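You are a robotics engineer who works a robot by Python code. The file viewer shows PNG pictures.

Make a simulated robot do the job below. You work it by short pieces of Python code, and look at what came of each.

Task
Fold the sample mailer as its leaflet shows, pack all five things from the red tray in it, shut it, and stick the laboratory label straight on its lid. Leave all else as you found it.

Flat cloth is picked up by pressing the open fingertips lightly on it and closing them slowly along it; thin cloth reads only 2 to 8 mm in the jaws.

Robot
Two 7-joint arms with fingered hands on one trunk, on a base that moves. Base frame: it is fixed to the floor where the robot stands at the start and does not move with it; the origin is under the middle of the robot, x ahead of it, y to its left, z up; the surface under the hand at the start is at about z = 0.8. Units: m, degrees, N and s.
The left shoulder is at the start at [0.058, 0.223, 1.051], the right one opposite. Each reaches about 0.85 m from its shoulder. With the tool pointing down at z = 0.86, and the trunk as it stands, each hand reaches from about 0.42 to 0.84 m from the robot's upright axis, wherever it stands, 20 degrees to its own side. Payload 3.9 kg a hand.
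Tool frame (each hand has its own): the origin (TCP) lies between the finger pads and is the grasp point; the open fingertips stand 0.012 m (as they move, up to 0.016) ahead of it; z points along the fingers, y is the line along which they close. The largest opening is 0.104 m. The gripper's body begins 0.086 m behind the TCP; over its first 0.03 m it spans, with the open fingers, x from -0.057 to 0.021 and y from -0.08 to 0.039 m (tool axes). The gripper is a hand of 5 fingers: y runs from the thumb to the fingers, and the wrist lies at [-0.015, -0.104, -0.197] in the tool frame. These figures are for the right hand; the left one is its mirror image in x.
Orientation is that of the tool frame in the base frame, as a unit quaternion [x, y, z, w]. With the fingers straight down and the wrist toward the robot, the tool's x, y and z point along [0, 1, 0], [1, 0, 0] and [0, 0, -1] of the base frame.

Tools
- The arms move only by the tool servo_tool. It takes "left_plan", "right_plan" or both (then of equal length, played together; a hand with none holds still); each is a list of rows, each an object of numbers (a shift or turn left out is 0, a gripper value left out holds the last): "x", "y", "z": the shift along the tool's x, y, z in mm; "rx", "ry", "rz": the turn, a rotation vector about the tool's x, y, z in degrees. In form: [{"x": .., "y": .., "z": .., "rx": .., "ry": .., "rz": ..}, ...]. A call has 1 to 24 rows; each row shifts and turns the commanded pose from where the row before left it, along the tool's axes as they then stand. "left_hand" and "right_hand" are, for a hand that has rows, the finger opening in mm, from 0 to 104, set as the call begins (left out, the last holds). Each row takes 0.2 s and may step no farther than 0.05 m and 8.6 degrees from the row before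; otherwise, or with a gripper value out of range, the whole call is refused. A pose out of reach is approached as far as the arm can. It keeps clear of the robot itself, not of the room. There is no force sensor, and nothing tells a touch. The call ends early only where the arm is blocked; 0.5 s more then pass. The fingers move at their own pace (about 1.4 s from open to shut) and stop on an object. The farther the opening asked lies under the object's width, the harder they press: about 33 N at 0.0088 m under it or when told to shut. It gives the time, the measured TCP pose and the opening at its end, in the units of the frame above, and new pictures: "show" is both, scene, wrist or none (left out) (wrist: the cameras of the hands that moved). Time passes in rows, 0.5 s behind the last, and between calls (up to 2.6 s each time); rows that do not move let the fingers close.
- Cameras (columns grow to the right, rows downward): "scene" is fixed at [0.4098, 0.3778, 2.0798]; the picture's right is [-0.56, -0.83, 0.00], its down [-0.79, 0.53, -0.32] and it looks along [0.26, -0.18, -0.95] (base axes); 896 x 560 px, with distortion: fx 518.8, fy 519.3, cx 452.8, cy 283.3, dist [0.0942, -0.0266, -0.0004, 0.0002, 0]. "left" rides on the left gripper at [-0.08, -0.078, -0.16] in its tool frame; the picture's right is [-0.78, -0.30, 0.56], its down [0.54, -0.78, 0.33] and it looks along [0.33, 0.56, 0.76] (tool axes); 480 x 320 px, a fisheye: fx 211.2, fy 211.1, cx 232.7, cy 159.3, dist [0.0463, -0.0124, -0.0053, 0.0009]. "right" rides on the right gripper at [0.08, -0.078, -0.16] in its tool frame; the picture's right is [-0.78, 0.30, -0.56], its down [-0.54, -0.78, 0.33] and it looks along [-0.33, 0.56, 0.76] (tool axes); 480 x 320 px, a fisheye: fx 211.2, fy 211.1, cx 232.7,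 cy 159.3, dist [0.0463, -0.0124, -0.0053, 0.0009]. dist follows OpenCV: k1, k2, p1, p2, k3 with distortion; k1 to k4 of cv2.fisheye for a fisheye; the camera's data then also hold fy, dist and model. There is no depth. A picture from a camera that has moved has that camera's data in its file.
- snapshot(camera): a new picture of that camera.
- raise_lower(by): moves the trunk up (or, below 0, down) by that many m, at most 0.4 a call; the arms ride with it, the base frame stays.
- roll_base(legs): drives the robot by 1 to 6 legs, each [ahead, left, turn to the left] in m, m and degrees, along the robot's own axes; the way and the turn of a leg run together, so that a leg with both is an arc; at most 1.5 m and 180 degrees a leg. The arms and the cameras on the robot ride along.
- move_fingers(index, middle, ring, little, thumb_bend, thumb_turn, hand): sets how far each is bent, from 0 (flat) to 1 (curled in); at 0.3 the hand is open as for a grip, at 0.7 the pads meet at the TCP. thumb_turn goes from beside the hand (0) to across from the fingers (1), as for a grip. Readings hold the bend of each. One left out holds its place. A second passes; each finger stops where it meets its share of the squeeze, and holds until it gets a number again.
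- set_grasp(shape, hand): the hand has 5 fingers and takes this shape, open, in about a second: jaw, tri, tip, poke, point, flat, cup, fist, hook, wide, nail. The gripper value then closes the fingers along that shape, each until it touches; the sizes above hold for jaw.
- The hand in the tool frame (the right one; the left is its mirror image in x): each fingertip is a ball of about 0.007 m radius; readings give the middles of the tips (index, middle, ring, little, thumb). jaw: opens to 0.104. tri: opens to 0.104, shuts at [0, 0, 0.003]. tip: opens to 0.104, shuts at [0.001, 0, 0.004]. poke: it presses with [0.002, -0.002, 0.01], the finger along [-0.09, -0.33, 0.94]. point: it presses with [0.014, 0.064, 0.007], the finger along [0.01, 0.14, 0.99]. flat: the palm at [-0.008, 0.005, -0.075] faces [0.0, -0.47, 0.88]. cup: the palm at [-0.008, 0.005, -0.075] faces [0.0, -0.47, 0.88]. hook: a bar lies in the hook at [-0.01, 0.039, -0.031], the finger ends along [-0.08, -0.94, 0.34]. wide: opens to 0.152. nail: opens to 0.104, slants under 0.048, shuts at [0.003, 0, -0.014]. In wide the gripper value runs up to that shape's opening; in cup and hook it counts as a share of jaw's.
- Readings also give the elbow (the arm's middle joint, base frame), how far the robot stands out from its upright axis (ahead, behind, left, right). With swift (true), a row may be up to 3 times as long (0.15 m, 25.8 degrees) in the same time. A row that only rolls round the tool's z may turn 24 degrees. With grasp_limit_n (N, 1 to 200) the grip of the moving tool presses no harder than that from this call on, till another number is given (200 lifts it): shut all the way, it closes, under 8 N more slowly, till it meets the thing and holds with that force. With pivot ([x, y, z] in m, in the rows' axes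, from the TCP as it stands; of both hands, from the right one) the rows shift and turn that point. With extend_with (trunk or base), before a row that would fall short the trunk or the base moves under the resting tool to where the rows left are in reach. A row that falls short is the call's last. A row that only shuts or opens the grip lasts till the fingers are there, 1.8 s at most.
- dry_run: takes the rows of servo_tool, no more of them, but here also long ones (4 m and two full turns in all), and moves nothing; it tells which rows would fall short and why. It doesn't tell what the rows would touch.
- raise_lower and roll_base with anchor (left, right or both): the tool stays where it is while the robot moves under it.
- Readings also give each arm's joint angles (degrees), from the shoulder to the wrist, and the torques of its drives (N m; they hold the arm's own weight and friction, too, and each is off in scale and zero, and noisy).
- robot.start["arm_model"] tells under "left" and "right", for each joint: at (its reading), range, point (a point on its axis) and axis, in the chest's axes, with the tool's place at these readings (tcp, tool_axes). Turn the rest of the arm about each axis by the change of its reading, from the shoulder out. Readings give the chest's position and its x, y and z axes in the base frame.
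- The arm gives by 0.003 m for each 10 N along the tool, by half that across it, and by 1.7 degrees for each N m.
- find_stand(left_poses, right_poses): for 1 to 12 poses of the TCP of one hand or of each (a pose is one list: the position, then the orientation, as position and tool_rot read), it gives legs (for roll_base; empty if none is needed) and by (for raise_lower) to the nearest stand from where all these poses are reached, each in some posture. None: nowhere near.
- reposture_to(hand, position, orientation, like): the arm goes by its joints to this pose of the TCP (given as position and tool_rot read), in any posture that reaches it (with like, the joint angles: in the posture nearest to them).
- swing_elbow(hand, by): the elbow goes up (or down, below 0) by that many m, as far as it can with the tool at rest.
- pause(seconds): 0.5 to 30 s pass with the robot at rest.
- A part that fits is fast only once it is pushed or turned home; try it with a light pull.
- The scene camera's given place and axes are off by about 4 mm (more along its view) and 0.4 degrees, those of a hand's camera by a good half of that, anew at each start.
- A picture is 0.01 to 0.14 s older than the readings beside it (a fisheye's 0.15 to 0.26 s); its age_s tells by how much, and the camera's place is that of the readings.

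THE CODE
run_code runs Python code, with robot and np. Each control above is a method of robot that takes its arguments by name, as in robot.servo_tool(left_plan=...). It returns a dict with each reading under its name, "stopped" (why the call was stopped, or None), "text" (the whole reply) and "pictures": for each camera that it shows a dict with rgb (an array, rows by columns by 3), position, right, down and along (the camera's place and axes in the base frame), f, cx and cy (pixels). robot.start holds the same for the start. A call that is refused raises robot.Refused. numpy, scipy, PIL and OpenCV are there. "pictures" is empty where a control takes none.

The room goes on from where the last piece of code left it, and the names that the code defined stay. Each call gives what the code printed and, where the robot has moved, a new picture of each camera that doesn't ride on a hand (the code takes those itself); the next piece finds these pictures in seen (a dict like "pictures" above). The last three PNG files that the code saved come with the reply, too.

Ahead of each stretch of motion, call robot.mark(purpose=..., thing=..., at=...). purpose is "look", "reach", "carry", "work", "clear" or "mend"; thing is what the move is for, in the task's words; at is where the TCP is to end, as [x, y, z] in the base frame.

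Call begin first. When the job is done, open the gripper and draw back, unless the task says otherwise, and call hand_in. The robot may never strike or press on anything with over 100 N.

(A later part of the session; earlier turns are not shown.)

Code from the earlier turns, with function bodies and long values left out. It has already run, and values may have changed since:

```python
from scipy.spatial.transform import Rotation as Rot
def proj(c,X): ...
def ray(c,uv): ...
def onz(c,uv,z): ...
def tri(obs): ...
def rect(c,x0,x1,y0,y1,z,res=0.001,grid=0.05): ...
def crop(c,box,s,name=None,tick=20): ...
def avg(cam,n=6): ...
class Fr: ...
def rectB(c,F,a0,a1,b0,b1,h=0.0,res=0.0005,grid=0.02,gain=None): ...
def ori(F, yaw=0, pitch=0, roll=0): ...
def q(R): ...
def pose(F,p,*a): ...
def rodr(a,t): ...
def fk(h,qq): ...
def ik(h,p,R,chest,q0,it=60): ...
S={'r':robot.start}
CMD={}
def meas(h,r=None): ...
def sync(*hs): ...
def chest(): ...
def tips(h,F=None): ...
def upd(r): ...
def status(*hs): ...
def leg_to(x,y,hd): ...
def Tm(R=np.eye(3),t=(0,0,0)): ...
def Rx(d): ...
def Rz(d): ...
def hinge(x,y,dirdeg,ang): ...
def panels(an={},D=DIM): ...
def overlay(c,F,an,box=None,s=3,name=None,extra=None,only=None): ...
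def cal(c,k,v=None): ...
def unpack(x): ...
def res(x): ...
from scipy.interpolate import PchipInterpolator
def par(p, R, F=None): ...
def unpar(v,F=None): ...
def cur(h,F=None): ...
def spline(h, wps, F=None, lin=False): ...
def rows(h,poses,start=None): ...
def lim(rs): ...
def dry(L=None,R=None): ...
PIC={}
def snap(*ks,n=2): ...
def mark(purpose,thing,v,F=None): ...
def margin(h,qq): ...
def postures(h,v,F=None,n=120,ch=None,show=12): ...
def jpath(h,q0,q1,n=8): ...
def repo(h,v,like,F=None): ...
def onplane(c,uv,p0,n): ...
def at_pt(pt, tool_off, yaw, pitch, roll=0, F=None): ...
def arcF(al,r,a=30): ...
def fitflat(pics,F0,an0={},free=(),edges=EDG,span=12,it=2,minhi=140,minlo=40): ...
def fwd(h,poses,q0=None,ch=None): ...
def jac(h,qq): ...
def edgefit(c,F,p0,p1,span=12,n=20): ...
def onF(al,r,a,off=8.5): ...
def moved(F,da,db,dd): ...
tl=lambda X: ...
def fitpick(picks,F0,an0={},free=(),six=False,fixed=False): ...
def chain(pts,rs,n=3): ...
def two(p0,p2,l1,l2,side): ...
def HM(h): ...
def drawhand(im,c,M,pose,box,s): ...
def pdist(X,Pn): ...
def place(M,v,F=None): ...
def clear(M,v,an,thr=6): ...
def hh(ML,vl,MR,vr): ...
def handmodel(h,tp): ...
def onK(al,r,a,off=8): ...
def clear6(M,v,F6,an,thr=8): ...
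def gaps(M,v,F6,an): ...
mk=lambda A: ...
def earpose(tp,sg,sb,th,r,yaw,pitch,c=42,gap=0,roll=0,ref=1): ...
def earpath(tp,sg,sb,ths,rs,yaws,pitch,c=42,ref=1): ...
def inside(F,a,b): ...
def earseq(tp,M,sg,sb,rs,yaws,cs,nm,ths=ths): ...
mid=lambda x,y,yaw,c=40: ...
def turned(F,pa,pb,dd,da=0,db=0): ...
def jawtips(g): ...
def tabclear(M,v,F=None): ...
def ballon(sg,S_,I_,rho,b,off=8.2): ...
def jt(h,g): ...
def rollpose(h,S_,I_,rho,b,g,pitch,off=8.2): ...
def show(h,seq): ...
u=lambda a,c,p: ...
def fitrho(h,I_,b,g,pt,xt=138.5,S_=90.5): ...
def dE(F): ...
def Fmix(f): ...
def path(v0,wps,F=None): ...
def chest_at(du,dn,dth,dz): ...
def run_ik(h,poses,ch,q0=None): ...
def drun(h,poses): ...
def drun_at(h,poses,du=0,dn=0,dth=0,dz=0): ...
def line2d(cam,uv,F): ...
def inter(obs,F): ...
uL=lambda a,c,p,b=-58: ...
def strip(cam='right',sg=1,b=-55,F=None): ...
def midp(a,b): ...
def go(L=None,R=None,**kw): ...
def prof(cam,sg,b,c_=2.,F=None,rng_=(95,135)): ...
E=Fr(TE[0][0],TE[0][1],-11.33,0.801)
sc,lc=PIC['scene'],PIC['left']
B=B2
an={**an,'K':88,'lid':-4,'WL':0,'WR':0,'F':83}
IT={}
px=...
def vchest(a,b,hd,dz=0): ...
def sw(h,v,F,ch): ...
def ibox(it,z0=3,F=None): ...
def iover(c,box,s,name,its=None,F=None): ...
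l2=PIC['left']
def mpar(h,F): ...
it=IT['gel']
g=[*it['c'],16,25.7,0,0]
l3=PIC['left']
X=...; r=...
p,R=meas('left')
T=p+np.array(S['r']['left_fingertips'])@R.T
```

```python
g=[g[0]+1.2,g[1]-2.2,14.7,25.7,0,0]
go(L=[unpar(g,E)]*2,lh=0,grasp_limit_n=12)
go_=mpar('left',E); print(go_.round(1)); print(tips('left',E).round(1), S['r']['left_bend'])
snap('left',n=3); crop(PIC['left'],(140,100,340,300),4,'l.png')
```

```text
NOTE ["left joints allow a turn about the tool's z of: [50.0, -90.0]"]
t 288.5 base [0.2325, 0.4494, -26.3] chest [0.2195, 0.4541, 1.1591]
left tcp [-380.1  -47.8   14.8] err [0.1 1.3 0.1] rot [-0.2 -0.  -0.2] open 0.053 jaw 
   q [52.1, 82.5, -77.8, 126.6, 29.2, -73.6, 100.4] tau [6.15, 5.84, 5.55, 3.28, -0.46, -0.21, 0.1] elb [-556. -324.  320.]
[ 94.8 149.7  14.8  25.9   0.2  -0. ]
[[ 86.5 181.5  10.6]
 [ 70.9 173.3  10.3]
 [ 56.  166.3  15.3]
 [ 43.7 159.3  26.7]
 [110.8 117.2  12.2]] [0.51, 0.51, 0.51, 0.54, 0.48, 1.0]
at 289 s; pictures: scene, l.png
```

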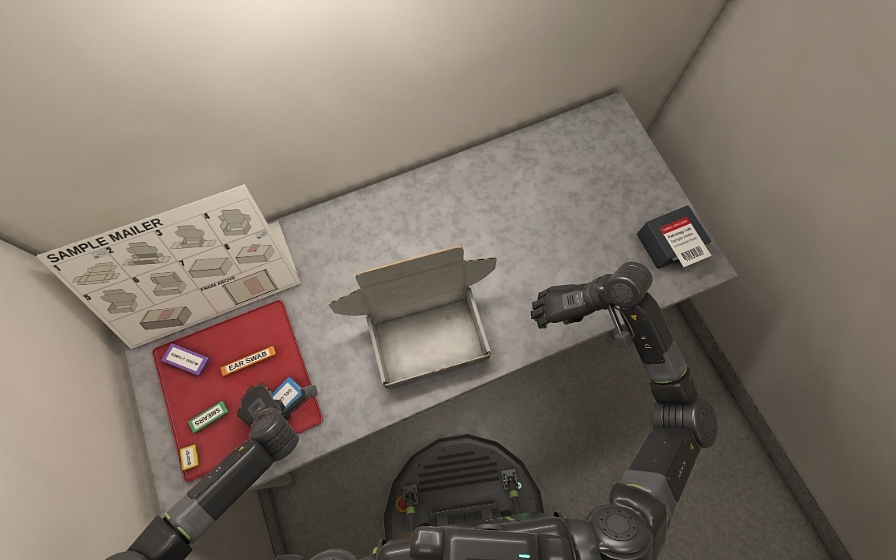

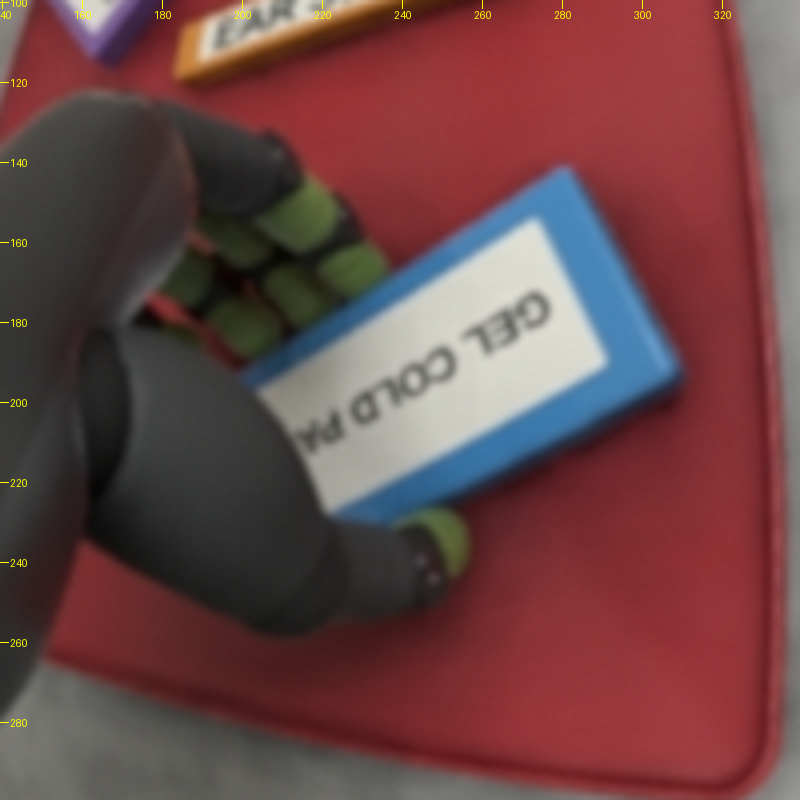

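```python
def itemM(L,W,zb,H):
    pts=[[x,y,z,1.5] for x in np.linspace(-L/2,L/2,7) for y in (-W/2+1,W/2-1) for z in (zb-1.5,zb-H+1.5)]; return np.array(pts,float)
def chk(h,poses,M,thr=6,skip=('table',)):
    bad={}
    for i,p in enumerate(poses):
        for k,n,d in clear(M,par(*p,B),an,thr):
            if n not in skip and n not in ('FL','FR','KL','KR'): bad.setdefault((k,n),[]).append((i,d))
    print('clear',{k:min(v,key=lambda x:x[1]) for k,v in bad.items()}, 'rows',len(poses),'max step',np.round(lim(rows(h,poses)),1))
def carry_path(tgt,top=120,nturn=None):
    v=cur('left',B); dy=tgt[3]-v[3]; dist=np.hypot(tgt[0]-v[0],tgt[1]-v[1]); n=int(max(np.ceil(abs(dy)/7.9),np.ceil(dist/36)+1))
    ro0,ro1=v[5],tgt[5]
    # position
    n1=3; wp=[(2,(v[0],v[1],v[2]+30)),(3,(v[0]+.16*(tgt[0]-v[0]),v[1]+.35*(-25-v[1]),top-15))]
    m=n-3; m1=max(2,int(round(m*.5))); wp+=[(m1,(-190,-22,top+6)),(m-m1,(tgt[0]-6,tgt[1]-2,top)),(3,(tgt[0],tgt[1],tgt[2]+45)),(3,(tgt[0],tgt[1],tgt[2]+5)),(1,tuple(tgt[:3]))]
    X=path(list(v[:3])+[0,0,0],wp); N=len(X)
    s=np.clip((np.arange(1,N+1)-2)/n,0,1); X[:,3]=v[3]+dy*s; X[:,5]=ro0+(ro1-ro0)*s
    return [unpar(x,B) for x in X]
tg=[-50,7,14.3,-90,0,0]
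PL=carry_path(tg); M=handmodel('left',np.array(S['r']['left_fingertips'])*1000); M['item']=itemM(120,55,12,16)
chk('left',PL,M); fwd('left',PL)
for p in PL: print(par(*p,B).round())
```

```text
clear {} rows 25 max step [32.   7.7]
[(0, 16), (0, 15), (0, 13), (0, 11), (0, 11), (0, 11), (0, 11), (0, 12), (0, 13), (0, 15), (0, 18), (0, 21), (0, 24), (0, 28), (0, 33), (0, 38), (0, 42), (0, 47), (0, 47), (0, 49), (0, 50), (0, 51), (0, 52), (0, 53), (0, 53)] [ 64.  39. -75.  91.  91. -57. -39.] elb [-400. -154.  233.]
[-380.  -49.   29.   33.    0.    0.]
[-380.  -49.   45.   33.    0.    0.]
[-371.  -48.   66.   25.    0.    0.]
[-350.  -44.   90.   17.    0.    0.]
[-327.  -41.  105.   10.    0.    0.]
[-306.  -38.  111.    2.    0.    0.]
[-284.  -35.  116.   -6.    0.    0.]
[-260.  -32.  120.  -13.    0.    0.]
[-235.  -29.  123.  -21.    0.    0.]
[-212.  -25.  125.  -29.    0.    0.]
[-190.  -22.  126.  -36.    0.    0.]
[-168.  -18.  126.  -44.    0.    0.]
[-143.  -14.  126.  -52.    0.    0.]
[-119.   -9.  125.  -59.    0.    0.]
[-97.  -4. 124. -67.   0.   0.]
[-77.  -0. 123. -75.   0.   0.]
[-63.   3. 122. -82.   0.   0.]
[-56.   5. 120. -90.   0.   0.]
[-53.   6. 107. -90.   0.   0.]
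[-51.   7.  82. -90.   0.   0.]
[-50.   7.  59. -90.   0.   0.]
[-50.   7.  43. -90.   0.   0.]
[-50.   7.  29. -90.   0.   0.]
[-50.   7.  19. -90.   0.   0.]
[-50.   7.  14. -90.   0.   0.]
at 289 s; pictures: none, as the robot has not moved
```

```python
PL=PL[:21]+[unpar([-50,7,38,-90,0,0],B),unpar([-50,7,22,-90,0,0],B),unpar(tg,B)]
mark('carry','gel cold pack',tg)
go(L=PL)
print(tips('left').round(1))
snap('left','right',n=3); overlay(PIC['left'],B,an,(100,40,400,320),3.5,'l.png',only=['base']); crop(PIC['right'],(180,0,330,140),6,'r.png')
```

```text
NOTE ["left joints allow a turn about the tool's z of: [140.0, -190.0]"]
t 294.5 base [0.2325, 0.4494, -26.3] chest [0.2208, 0.4515, 1.1608]
left tcp [-50.4   9.7  14.4] err [-0.4  2.7  0.1] rot [ 0.1  0.1 -0.2] open 0.0481 jaw 
   q [64.5, 38.7, -74.8, 91.3, 90.4, -56.7, -39.1] tau [13.64, 1.1, 7.33, 3.68, 0.49, 0.31, 0.11] elb [-399. -154.  234.]
[[-19.9   3.7  10.9]
 [-19.8  20.6   9.3]
 [-19.6  37.3  14. ]
 [-22.4  51.8  27.1]
 [-85.   11.2  11.2]]
at 295 s; pictures: scene, l.png, r.png
```

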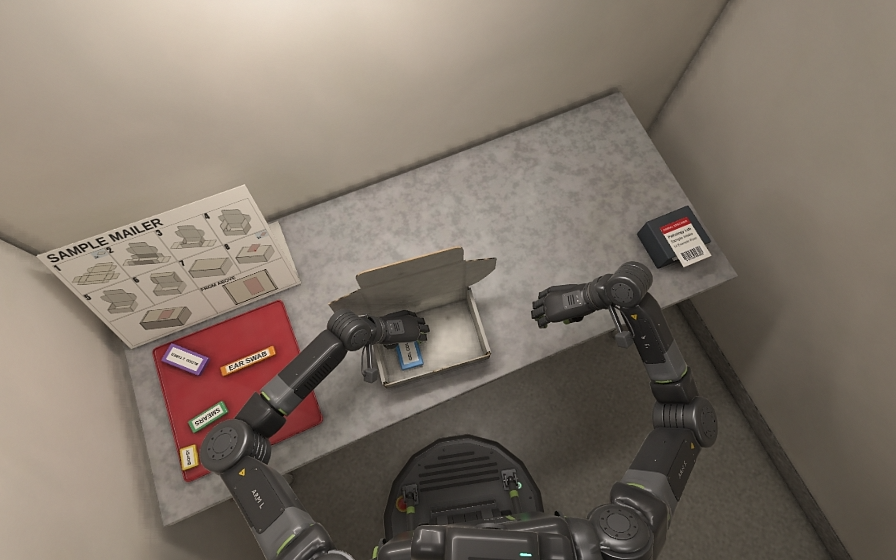

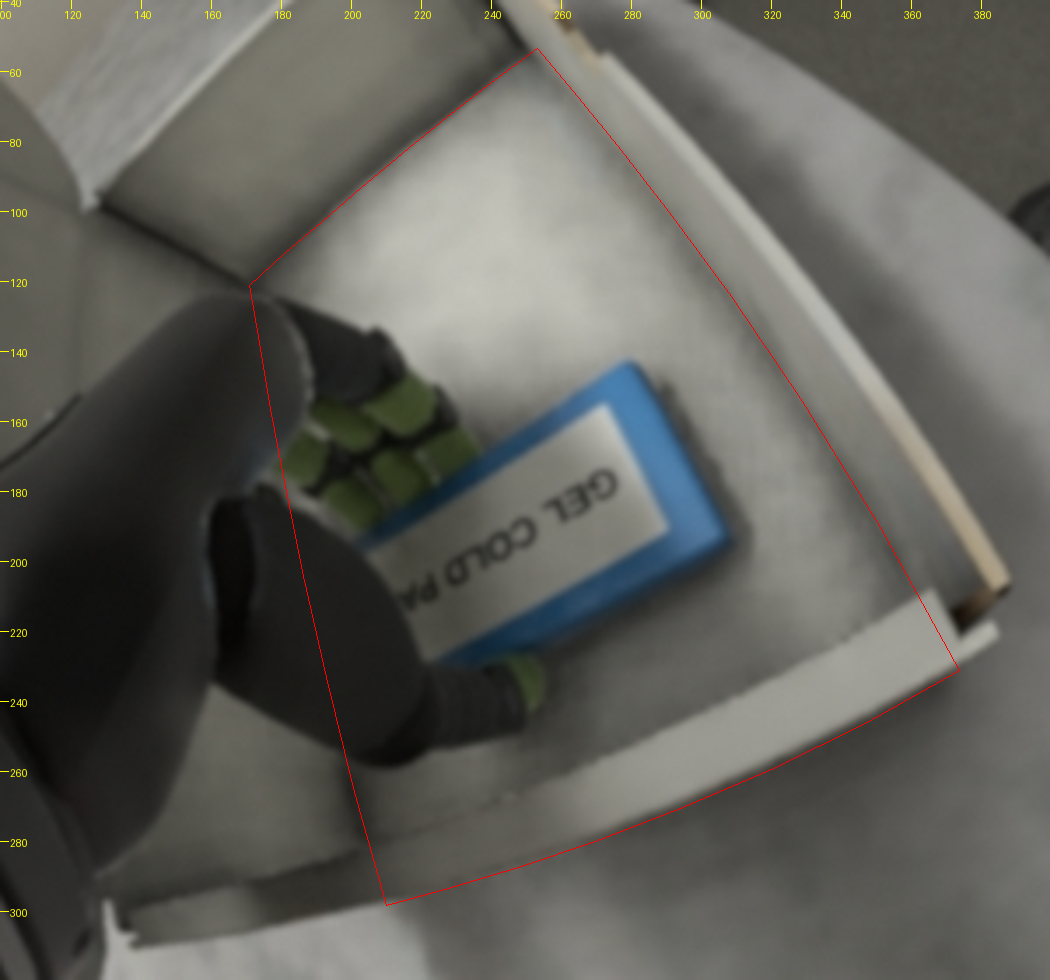

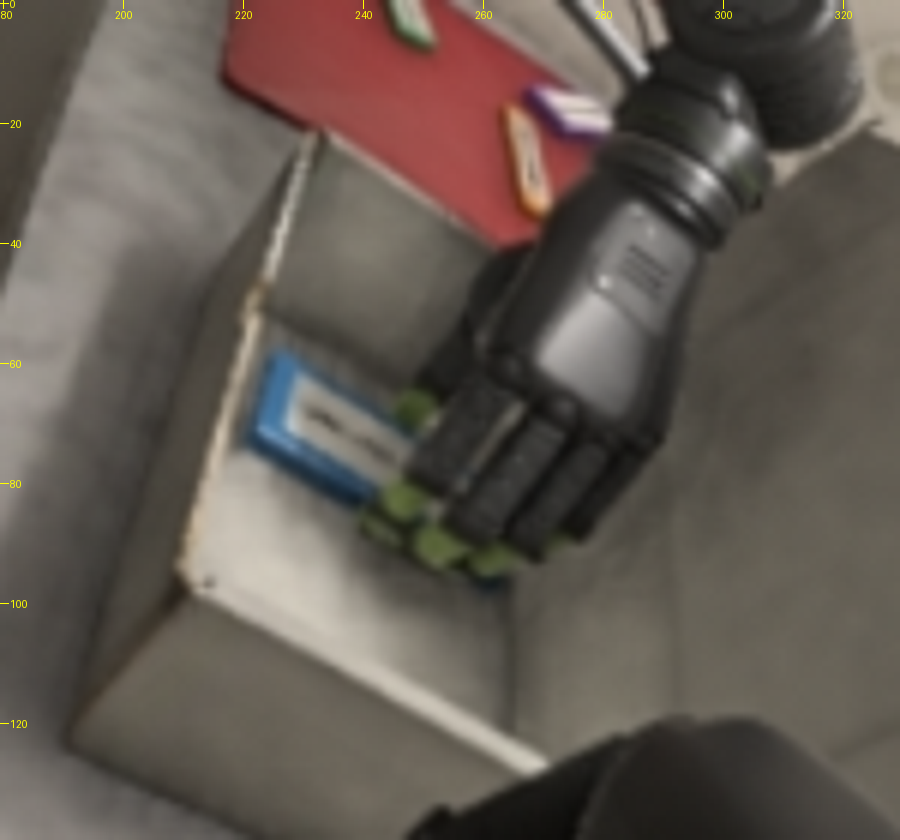

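```python
def EB(v): return par(*unpar(list(v)+[0]*(6-len(v)),E),B)
def fetch_path(gE,top=108):
    v=cur('left',B); g=EB(gE); dy=g[3]-v[3]; dist=np.hypot(g[0]-v[0],g[1]-v[1]); n=int(max(np.ceil(abs(dy)/8.2),np.ceil(dist/42)+1))
    k=max(3,int(round(n*(v[0]+230)/(v[0]-g[0]))))
    up=2 if v[2]<22 else 2
    wp=[(3,(v[0]-1,v[1]-1,top-14)),(k,(-230,-15,top+4)),(n-k,(g[0]+8,g[1]-3,62)),(2,(g[0],g[1],g[2]+14)),(2,tuple(g[:3]))]
    X=path([v[0],v[1],v[2],0,0,0],wp); N=len(X)
    s=np.clip((np.arange(1,N+1)-3)/n,0,1); X[:,3]=v[3]+dy*s; X[:,5]=v[5]+(g[5]-v[5])*s
    return [CMD['left']]+[unpar(x,B) for x in X]
it=IT['tubes']; g=[it['c'][0]+1,it['c'][1]-1,16,-45.1,0,10]
PL=fetch_path(g); M=handmodel('left',jt('left',62)); chk('left',PL,M); fwd('left',PL)
print({k:v[-1].round(1) for k,v in place(M,g,E).items() if k[0] in 'ft'})
for p in PL: print(par(*p,E).round())
drun('left',PL)
```

```text
clear {} rows 22 max step [51.4  3.8]
[(0, 53), (0, 50), (0, 48), (0, 47), (0, 43), (0, 39), (0, 35), (0, 32), (0, 31), (0, 32), (0, 36), (0, 43), (0, 51), (0, 51), (0, 50), (0, 50), (0, 50), (0, 51), (0, 48), (0, 46), (0, 45), (0, 44)] [ 58.  68. -64.  46. 117. -51. -73.] elb [-520. -253.  285.]
{'f0': array([-45.2, 360.6,  11. ,   7. ]), 'f1': array([-57. , 372.4,  14. ,   7. ]), 'f2': array([-67.7, 384.5,  20.9,   7. ]), 'f3': array([-76.1, 393. ,  39.4,   7. ]), 'th': array([-103.7,  310.2,   13.5,    7.7])}
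[429. 163.  14. -97.   0.   0.]
[429. 163.  49. -97.   0.   0.]
[429. 163.  78. -97.   0.   0.]
[428. 163.  94. -97.   0.   0.]
[415. 162. 100. -93.   0.   1.]
[381. 160. 105. -90.   0.   1.]
[337. 160. 109. -86.  -0.   2.]
[289. 161. 111. -82.   0.   3.]
[248. 164. 112. -79.   0.   4.]
[209. 173. 111. -75.   0.   4.]
[166. 190. 109. -71.   0.   5.]
[122. 212. 105. -67.  -0.   6.]
[ 77. 237. 100. -64.  -0.   6.]
[ 35. 263.  94. -60.   0.   7.]
[ -3. 288.  87. -56.   0.   8.]
[-34. 310.  79. -53.   0.   9.]
[-56. 326.  71. -49.  -0.   9.]
[-68. 333.  62. -45.  -0.  10.]
[-73. 336.  46. -45.  -0.  10.]
[-76. 337.  30. -45.  -0.  10.]
[-76. 337.  21. -45.  -0.  10.]
[-76. 337.  16. -45.  -0.  10.]
['every row is in reach']
at 295 s; pictures: scene
```

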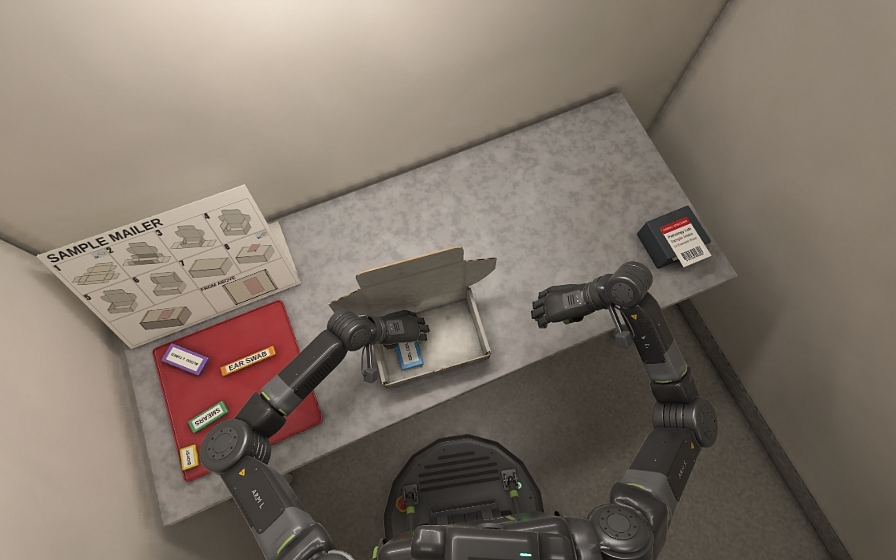

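```python
def release(name,op,dz=0):
    v=cur('left',B); v[2]+=dz; mark('clear',name,v); go(L=[unpar(v,B)],lh=op,quiet=True)
def fetch_path(gE,top=116):
    v=cur('left',B); g=EB(gE); dy=g[3]-v[3]; dist=np.hypot(g[0]-v[0],g[1]-v[1]); n=int(max(np.ceil(abs(dy)/8.2),np.ceil(dist/39)+1))
    k=max(3,int(round(n*(v[0]+230)/(v[0]-g[0]))))
    wp=[(1,(v[0],v[1],v[2]+16)),(2,(v[0]-1,v[1]-1,top-20)),(k,(-230,-15,top+4)),(n-k,(g[0]+8,g[1]-3,62)),(2,(g[0],g[1],g[2]+14)),(2,tuple(g[:3]))]
    X=path([v[0],v[1],v[2],0,0,0],wp); N=len(X)
    s=np.clip((np.arange(1,N+1)-3)/n,0,1); X[:,3]=v[3]+dy*s; X[:,5]=v[5]+(g[5]-v[5])*s
    return [unpar(x,B) for x in X]
release('gel cold pack',62)
PL=fetch_path(g); chk('left',PL,M)
mark('reach','blood tubes',g,E)
go(L=PL)
print(mpar('left',E).round(1)); print(tips('left',E).round(1), E.l(np.array(S['r']['left_elbow']))*1000)
snap('left',n=3); iover(PIC['left'],(140,100,340,300),5,'l.png',its=[IT['tubes'],IT['swab']])
```

```text
NOTE ["left joints allow a turn about the tool's z of: [140.0, -190.0]"]
clear {} rows 22 max step [47.2  3.5]
NOTE ["left joints allow a turn about the tool's z of: [20.0, -20.0]"]
t 301.4 base [0.2325, 0.4494, -26.3] chest [0.22, 0.4548, 1.1579]
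left tcp [-574.5  116.    17. ] err [-2.  -1.6  1. ] rot [ 0.1  0.1 -0.3] open 0.0609 jaw 
   q [59.6, 68.3, -66.2, 47.0, 117.8, -49.9, -71.4] tau [9.14, 7.76, 4.78, 1.9, 0.44, 0.12, 0.17] elb [-528. -256.  286.]
[-78.  336.1  17.  -44.8  -0.   10.1]
[[ -47.4  359.5   12.5]
 [ -59.5  371.5   14.8]
 [ -70.7  382.1   22.3]
 [ -76.9  392.9   36.5]
 [-105.6  308.8   13.9]] [-77.3568 -39.2174 286.    ]
at 301 s; pictures: scene, l.png
```

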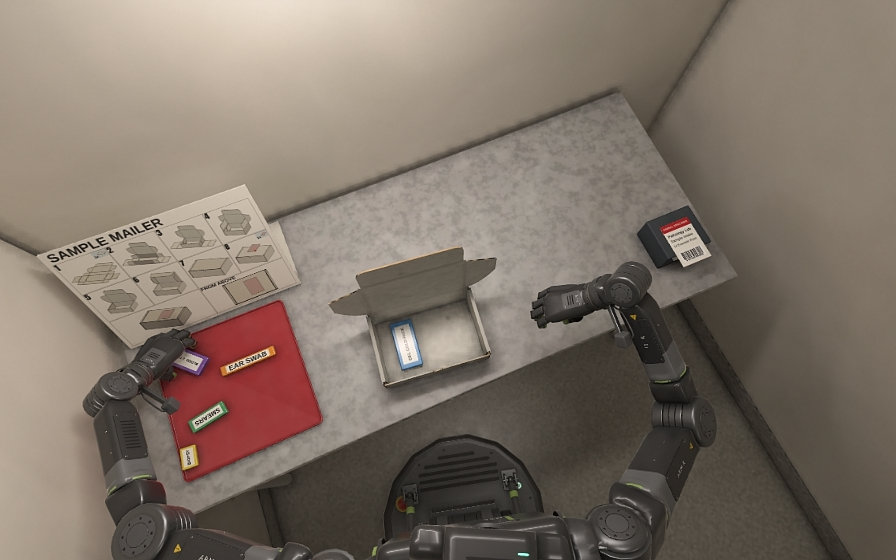

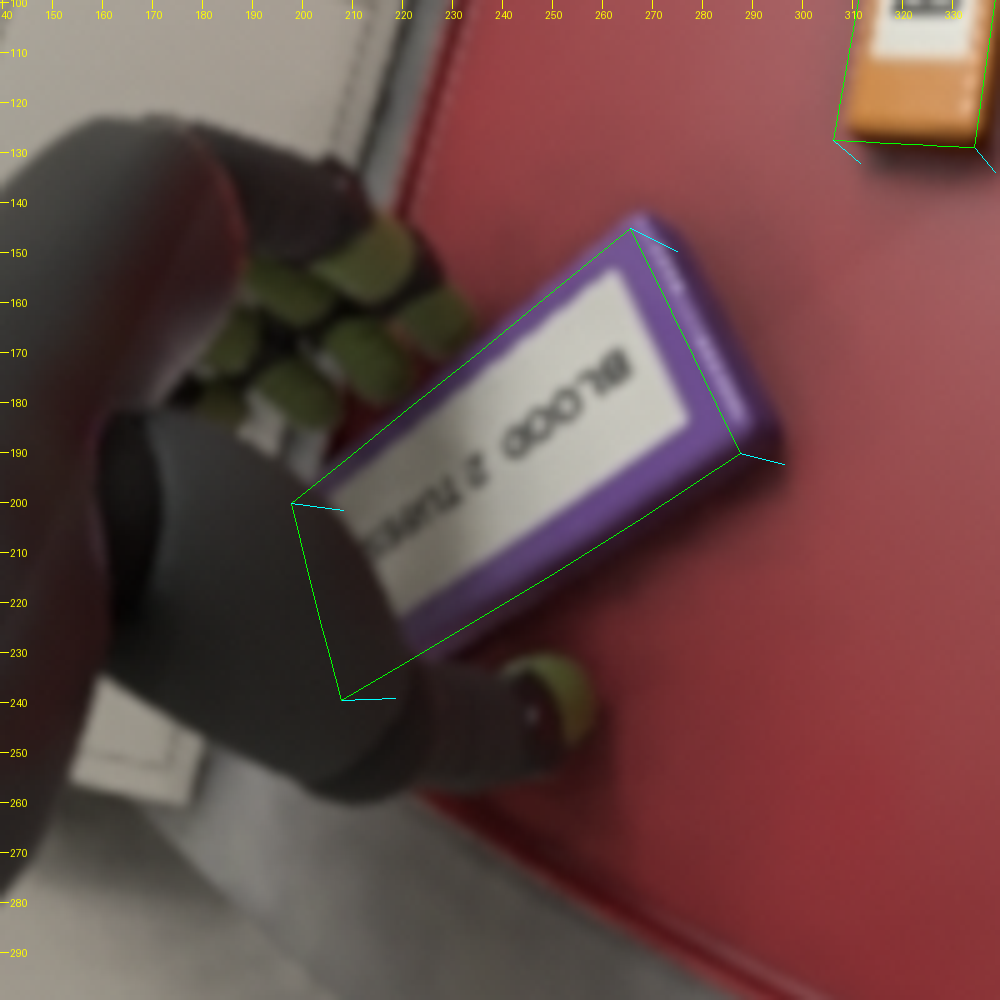

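```python
def grab(dx=0,dy=0,dz=0,n=12):
    p,R=CMD['left']; p2=p+(R[:,0]*dx+R[:,1]*dy)/1000+[0,0,dz/1000]
    go(L=[(p2,R)]*3,lh=0,grasp_limit_n=n); print(mpar('left',E).round(1)); print(tips('left',E).round(1))
grab(0,4,-1.2)
snap('left',n=3); crop(PIC['left'],(140,100,340,300),4,'l.png')
tg=[42,3,15,-90,0,10]; PL=carry_path(tg)
M=handmodel('left',jt('left',58)); M['item']=itemM(98,45,16,20); chk('left',PL,M); fwd('left',PL)
print([par(*p,B)[:3].round().tolist() for p in PL])
```

```text
NOTE ["left joints allow a turn about the tool's z of: [20.0, -20.0]"]
t 302.5 base [0.2325, 0.4494, -26.3] chest [0.2198, 0.4544, 1.1579]
left tcp [-568.4  121.3   16.1] err [1.6 0.6 1.3] rot [-0.1  0.  -0.3] open 0.0442 jaw 
   q [59.9, 67.7, -66.1, 46.8, 117.5, -49.9, -71.2] tau [8.67, 7.64, 4.04, 1.35, 0.01, -0.05, 0.14] elb [-525. -252.  284.]
[-71.4 340.7  16.1 -44.8   0.2  10. ]
[[-48.2 356.7  11.4]
 [-60.4 367.8  13.9]
 [-72.9 377.4  21.1]
 [-81.9 387.5  35.4]
 [-93.4 317.7  13.5]]
clear {} rows 28 max step [51.1  2.7]
[(0, 45), (0, 47), (0, 51), (0, 54), (0, 57), (0, 52), (0, 45), (0, 38), (0, 33), (0, 28), (0, 24), (0, 22), (0, 22), (0, 23), (0, 24), (0, 27), (0, 31), (0, 35), (0, 38), (0, 42), (0, 44), (0, 45), (0, 46), (0, 48), (0, 49), (0, 50), (0, 50), (0, 51)] [ 66.  28. -79.  93.  71. -51. -24.] elb [-343. -131.  224.]
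[[-570.0, 121.0, 29.0], [-570.0, 121.0, 45.0], [-552.0, 111.0, 67.0], [-512.0, 89.0, 91.0], [-472.0, 70.0, 105.0], [-438.0, 55.0, 110.0], [-402.0, 40.0, 114.0], [-365.0, 24.0, 118.0], [-329.0, 10.0, 121.0], [-292.0, -3.0, 123.0], [-257.0, -13.0, 125.0], [-222.0, -20.0, 126.0], [-190.0, -22.0, 126.0], [-157.0, -21.0, 126.0], [-121.0, -19.0, 126.0], [-84.0, -15.0, 125.0], [-49.0, -11.0, 125.0], [-17.0, -7.0, 124.0], [9.0, -4.0, 123.0], [27.0, -1.0, 122.0], [36.0, 1.0, 120.0], [39.0, 2.0, 107.0], [41.0, 3.0, 82.0], [42.0, 3.0, 60.0], [42.0, 3.0, 44.0], [42.0, 3.0, 30.0], [42.0, 3.0, 20.0], [42.0, 3.0, 15.0]]
at 303 s; pictures: scene, l.png
```

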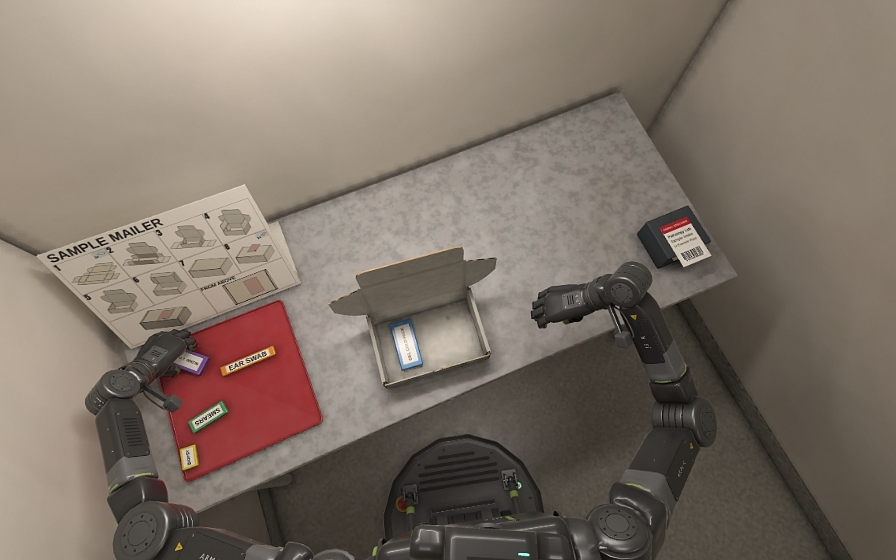

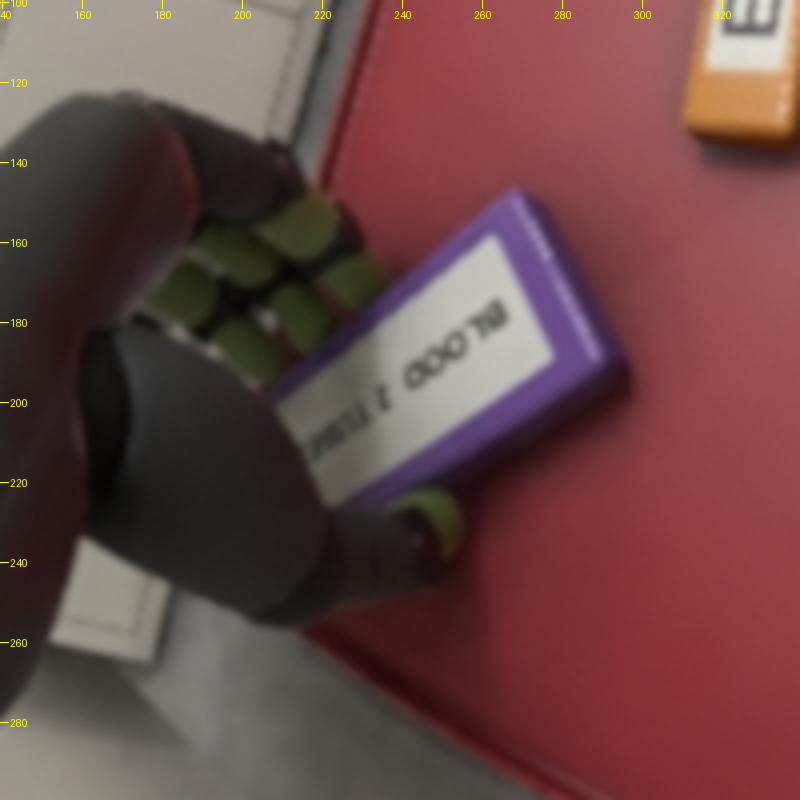

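```python
def flow(V,F,vmax=47,wmax=8.0,v0=12,v1=6,acc=11,dec=9):
    # V: list of 6-vectors (geometric waypoints incl. start) -> rows with speed ramp
    V=np.array([list(v)+[0]*(6-len(v)) for v in V],float)
    d=np.maximum(np.linalg.norm(np.diff(V[:,:3],axis=0),axis=1),np.linalg.norm(np.diff(V[:,3:],axis=0),axis=1)*2); T=np.r_[0,np.cumsum(d)]
    X=PchipInterpolator(T,V)(np.linspace(0,T[-1],800))
    Rs=Rot.from_matrix([ori(F,*x[3:]) for x in X]); dr=np.degrees((Rs[:-1].inv()*Rs[1:]).magnitude())
    ds=np.maximum(np.linalg.norm(np.diff(X[:,:3],axis=0),axis=1),dr*vmax/wmax); s=np.r_[0,np.cumsum(ds)]; sm=(s[1:]+s[:-1])/2
    sp=np.minimum(vmax,np.minimum(np.sqrt((v0/2)**2+2*acc*sm),np.sqrt((v1/2)**2+2*dec*(s[-1]-sm))))
    t=np.r_[0,np.cumsum(ds/sp)]; n=int(np.ceil(t[-1])); tt=np.linspace(0,t[-1],n+1)[1:]
    return [unpar(x,F) for x in np.array([np.interp(tt,t,X[:,k]) for k in range(6)]).T]
def carry_path(tg,top=122):
    v=cur('left',B); tg=np.array(tg,float); mix=lambda f,c,b=None:[v[0]+(tg[0]-v[0])*f,v[1]+(tg[1]-v[1])*f if b is None else b,c,v[3]+(tg[3]-v[3])*f,0,v[5]+(tg[5]-v[5])*f]
    f=(-190-v[0])/(tg[0]-v[0]); L=tg[0]-v[0]
    V=[v,mix(0.002,v[2]+22),mix(50/L,v[2]+62,v[1]+(-20-v[1])*min(.8,50/L/f)),mix(f,top,-20),mix(1-32/L,top-2,tg[1]-3),mix(1-2/L,top-30),mix(1,top-55),tg]
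    return flow(V,B)
PL=carry_path(tg); chk('left',PL,M); print([par(*p,B)[:4].round().tolist() for p in PL])
assert len(PL)<=24
mark('carry','blood tubes',tg)
go(L=PL)
print(tips('left').round(1))
snap('left','right',n=3); overlay(PIC['left'],B,an,(100,40,400,320),3.5,'l.png',only=['base'])
```

```text
clear {} rows 21 max step [45.4  3.9]
[[-570.0, 121.0, 26.0, -38.0], [-565.0, 119.0, 46.0, -38.0], [-543.0, 111.0, 66.0, -40.0], [-507.0, 97.0, 81.0, -43.0], [-466.0, 79.0, 91.0, -47.0], [-426.0, 59.0, 100.0, -50.0], [-386.0, 39.0, 107.0, -54.0], [-345.0, 20.0, 113.0, -57.0], [-303.0, 3.0, 117.0, -61.0], [-260.0, -10.0, 120.0, -64.0], [-216.0, -19.0, 122.0, -68.0], [-170.0, -20.0, 122.0, -72.0], [-125.0, -16.0, 122.0, -76.0], [-80.0, -11.0, 122.0, -80.0], [-35.0, -6.0, 121.0, -83.0], [10.0, 0.0, 120.0, -87.0], [40.0, 3.0, 94.0, -90.0], [42.0, 3.0, 62.0, -90.0], [42.0, 3.0, 38.0, -90.0], [42.0, 3.0, 22.0, -90.0], [42.0, 3.0, 15.0, -90.0]]
NOTE ["left joints allow a turn about the tool's z of: [150.0, -130.0]"]
t 307.3 base [0.2325, 0.4494, -26.3] chest [0.2173, 0.4551, 1.1597]
left tcp [43.1  3.7 22.6] err [1.1 0.7 7.6] rot [-1.   0.4 -0.3] open 0.039 jaw 
   q [66.1, 28.1, -78.4, 93.7, 71.2, -50.9, -23.9] tau [7.95, 0.27, 1.47, 1.94, -0.19, -0.62, 0.04] elb [-342. -134.  227.]
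[[66.8 -2.3 19.3]
 [67.  14.6 22.6]
 [64.4 30.  27.3]
 [65.  43.2 41.2]
 [14.2  3.6 19.1]]
at 307 s; pictures: scene, l.png
```

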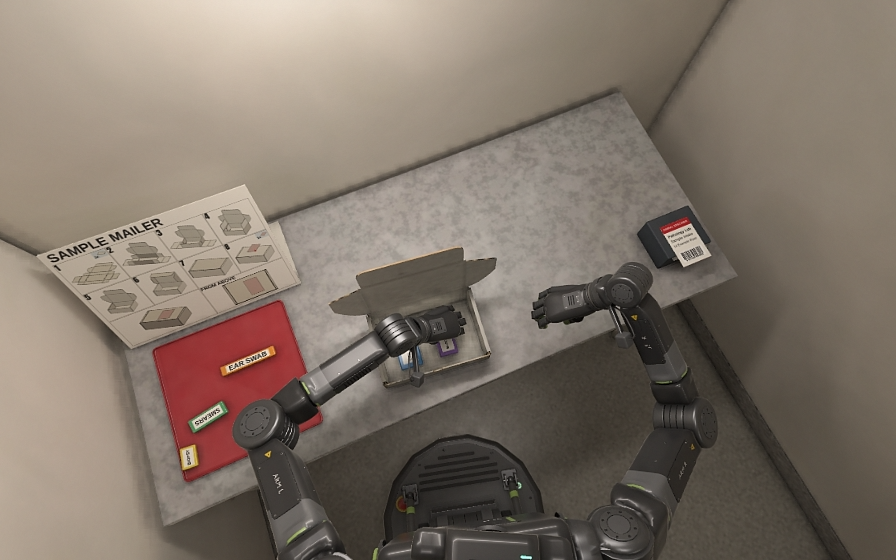

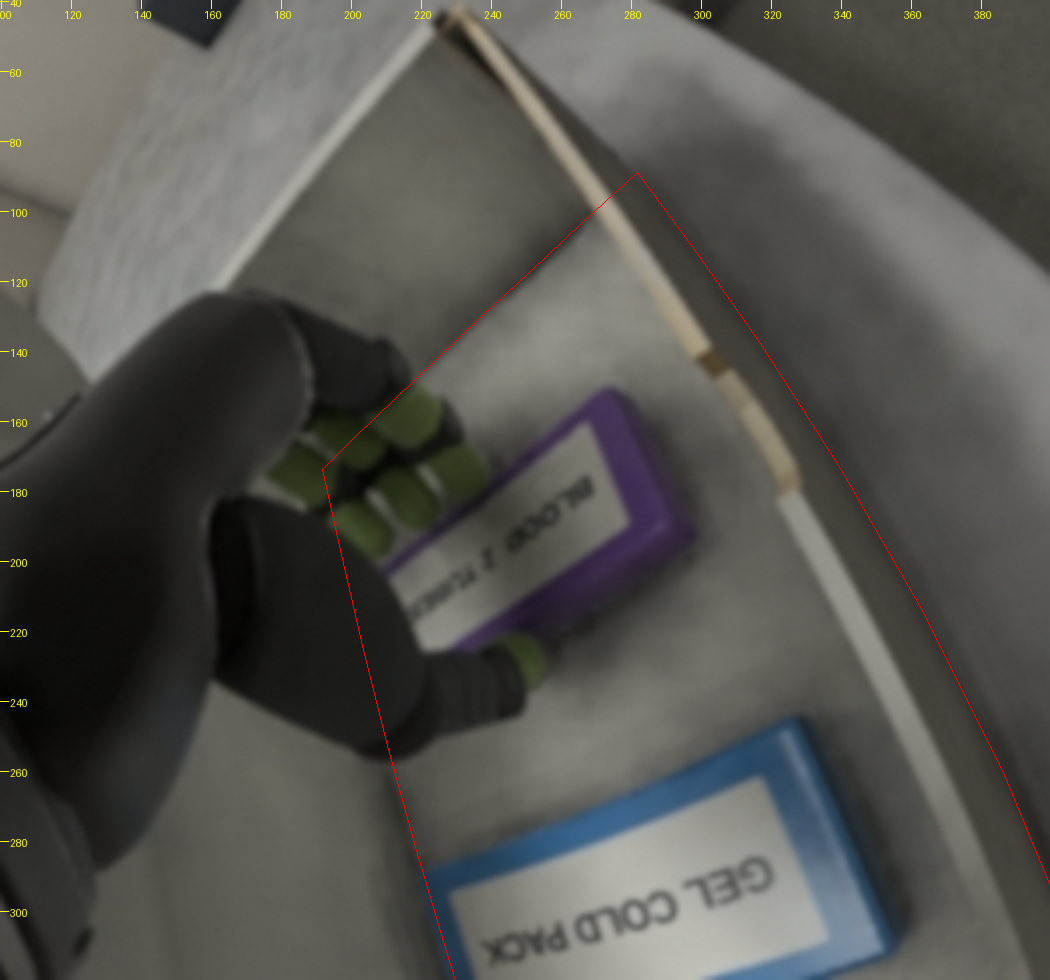

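```python
def fetch_path(gE,top=118):
    v=cur('left',B); g=EB(gE); mix=lambda f,c,b=None:[v[0]+(g[0]-v[0])*f,v[1]+(g[1]-v[1])*f if b is None else b,c,v[3]+(g[3]-v[3])*f,v[4]+(g[4]-v[4])*f,v[5]+(g[5]-v[5])*f]
    L=v[0]-g[0]; f=(v[0]+200)/L
    V=[v,mix(0,v[2]+25),mix(1/L,top-38),mix(30/L,top-4,v[1]-3),mix(f,top,-18),mix(1-40/L,78,g[1]+(-18-g[1])*.12),mix(1-1/L,g[2]+26),g]
    return flow(V,B)
release('blood tubes',56); status('left')
it=IT['swab']; g=[it['c'][0],it['c'][1],14.3,1.5,1.5,0]
PL=fetch_path(g); M=handmodel('left',jt('left',56)); chk('left',PL,M)
mark('reach','ear swab',g,E)
go(L=PL)
print(mpar('left',E).round(1)); print(tips('left',E).round(1), E.l(np.array(S['r']['left_elbow']))*1000)
snap('left','scene',n=3); iover(PIC['left'],(140,100,340,300),5,'l.png',its=[IT['swab']]); crop(PIC['scene'],(360,280,500,400),7,'sc.png')
```

```text
NOTE ["left joints allow a turn about the tool's z of: [150.0, -130.0]"]
t 308.8 base [0.2325, 0.4494, -26.3] chest [0.2203, 0.452, 1.1599]
left tcp [43.3  5.4 15.6] err [1.3 2.4 0.6] rot [ 0.2  0.1 -0.1] open 0.0574 jaw 
   q [65.9, 27.8, -78.9, 93.3, 70.8, -51.3, -23.8] tau [13.55, -0.62, 6.36, 3.99, 0.24, 0.56, 0.14] elb [-345. -130.  224.]
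clear {} rows 19 max step [44.4  7.9]
NOTE ["left joints allow a turn about the tool's z of: [20.0, -170.0]"]
t 313.1 base [0.2325, 0.4494, -26.3] chest [0.2202, 0.454, 1.159]
left tcp [-433.2   73.5   15.1] err [-0.8 -0.2  0.8] rot [ 0.  -0.  -0.2] open 0.0561 jaw 
   q [54.9, 77.7, -71.9, 97.4, 47.4, -44.3, 54.4] tau [7.45, 6.89, 6.13, 2.36, -0.25, 0.12, 0.15] elb [-550. -299.  304.]
[ 56.9 276.5  15.1   1.7   1.5  -0. ]
[[ 62.  312.6  11.9]
 [ 44.8 311.8  12. ]
 [ 27.7 311.1  16.8]
 [ 13.5 311.7  27.9]
 [ 58.2 240.6  11.6]] [-104.3284  -79.1953  304.1   ]
at 313 s; pictures: scene, l.png, sc.png
```

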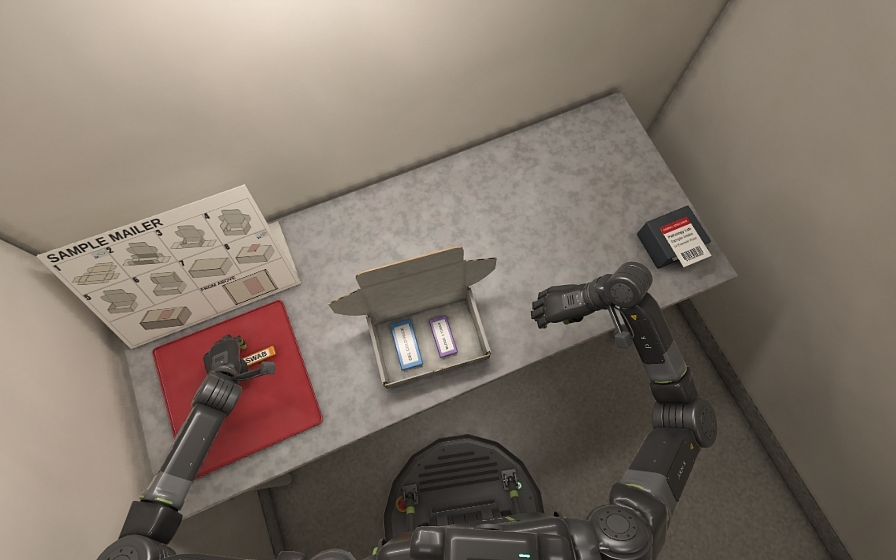

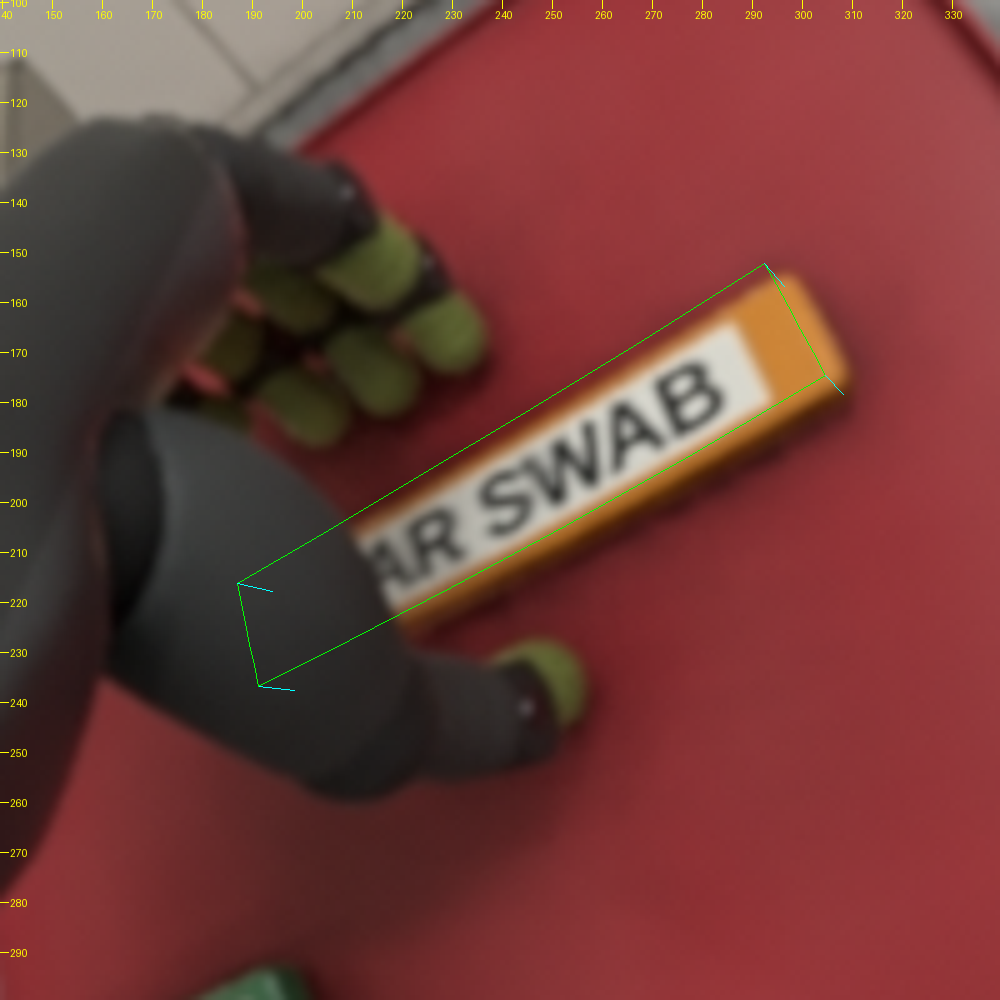

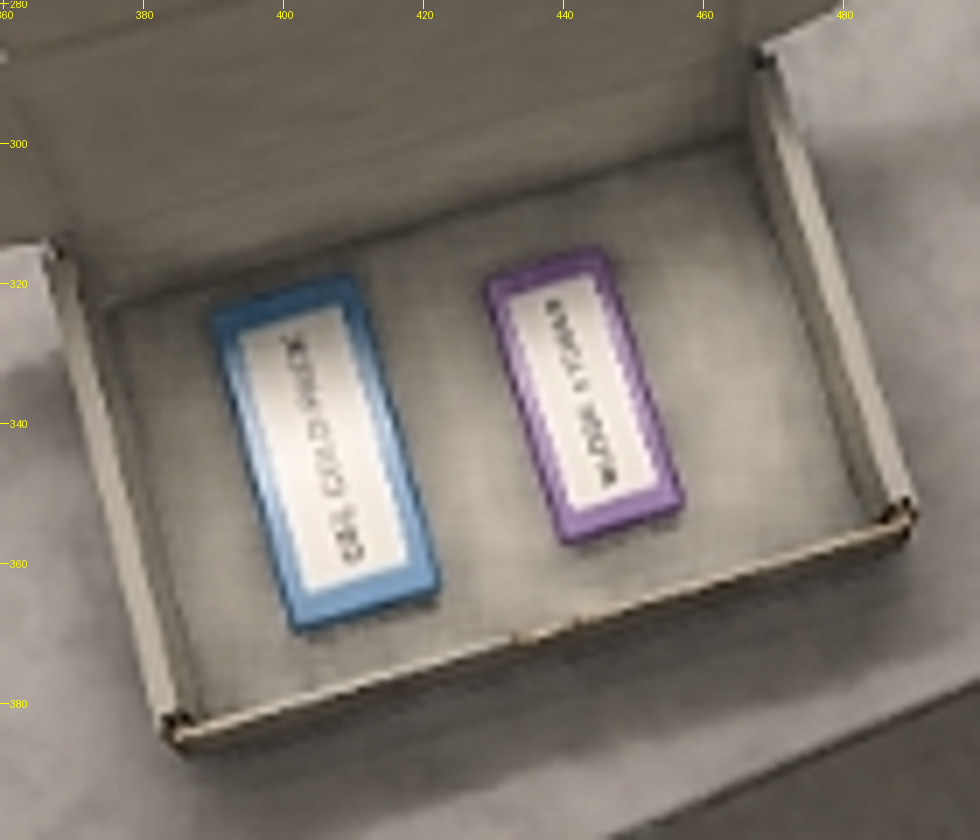

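```python
print((B.l(onz(PIC['scene'],[(389.5,324),(410,318),(422.3,363),(401.3,368.8),(428.5,319.3),(446,314.3),(457,350.5),(439,355.8)],B.o[2]+.016))*1000).round(1)[:,:2].tolist())
grab(0,-1.5,-2.3,n=8)
snap('left',n=3); iover(PIC['left'],(140,100,340,300),5,'l.png',its=[IT['swab']])
```

```text
[[-83.2, 64.5], [-30.0, 65.3], [-29.3, -52.9], [-82.0, -52.4], [14.0, 49.1], [59.9, 49.5], [61.0, -46.8], [14.8, -47.2]]
NOTE ["left joints allow a turn about the tool's z of: [20.0, -170.0]"]
t 314.2 base [0.2325, 0.4494, -26.3] chest [0.219, 0.455, 1.1597]
left tcp [-433.4   71.9   15.8] err [-1.1 -0.2  3.8] rot [ 0.3 -0.1 -0.2] open 0.0381 jaw 
   q [54.8, 77.9, -71.9, 97.7, 47.7, -44.4, 54.3] tau [7.21, 6.26, 5.46, 1.57, -0.3, 0.24, 0.07] elb [-547. -302.  306.]
[ 56.6 275.   15.8   1.7   1.2  -0.1]
[[ 61.8 295.1  11.9]
 [ 45.  296.6  12.1]
 [ 28.  295.6  15.8]
 [ 14.6 295.8  28.7]
 [ 56.1 242.3  11.8]]
at 315 s; pictures: scene, l.png
```

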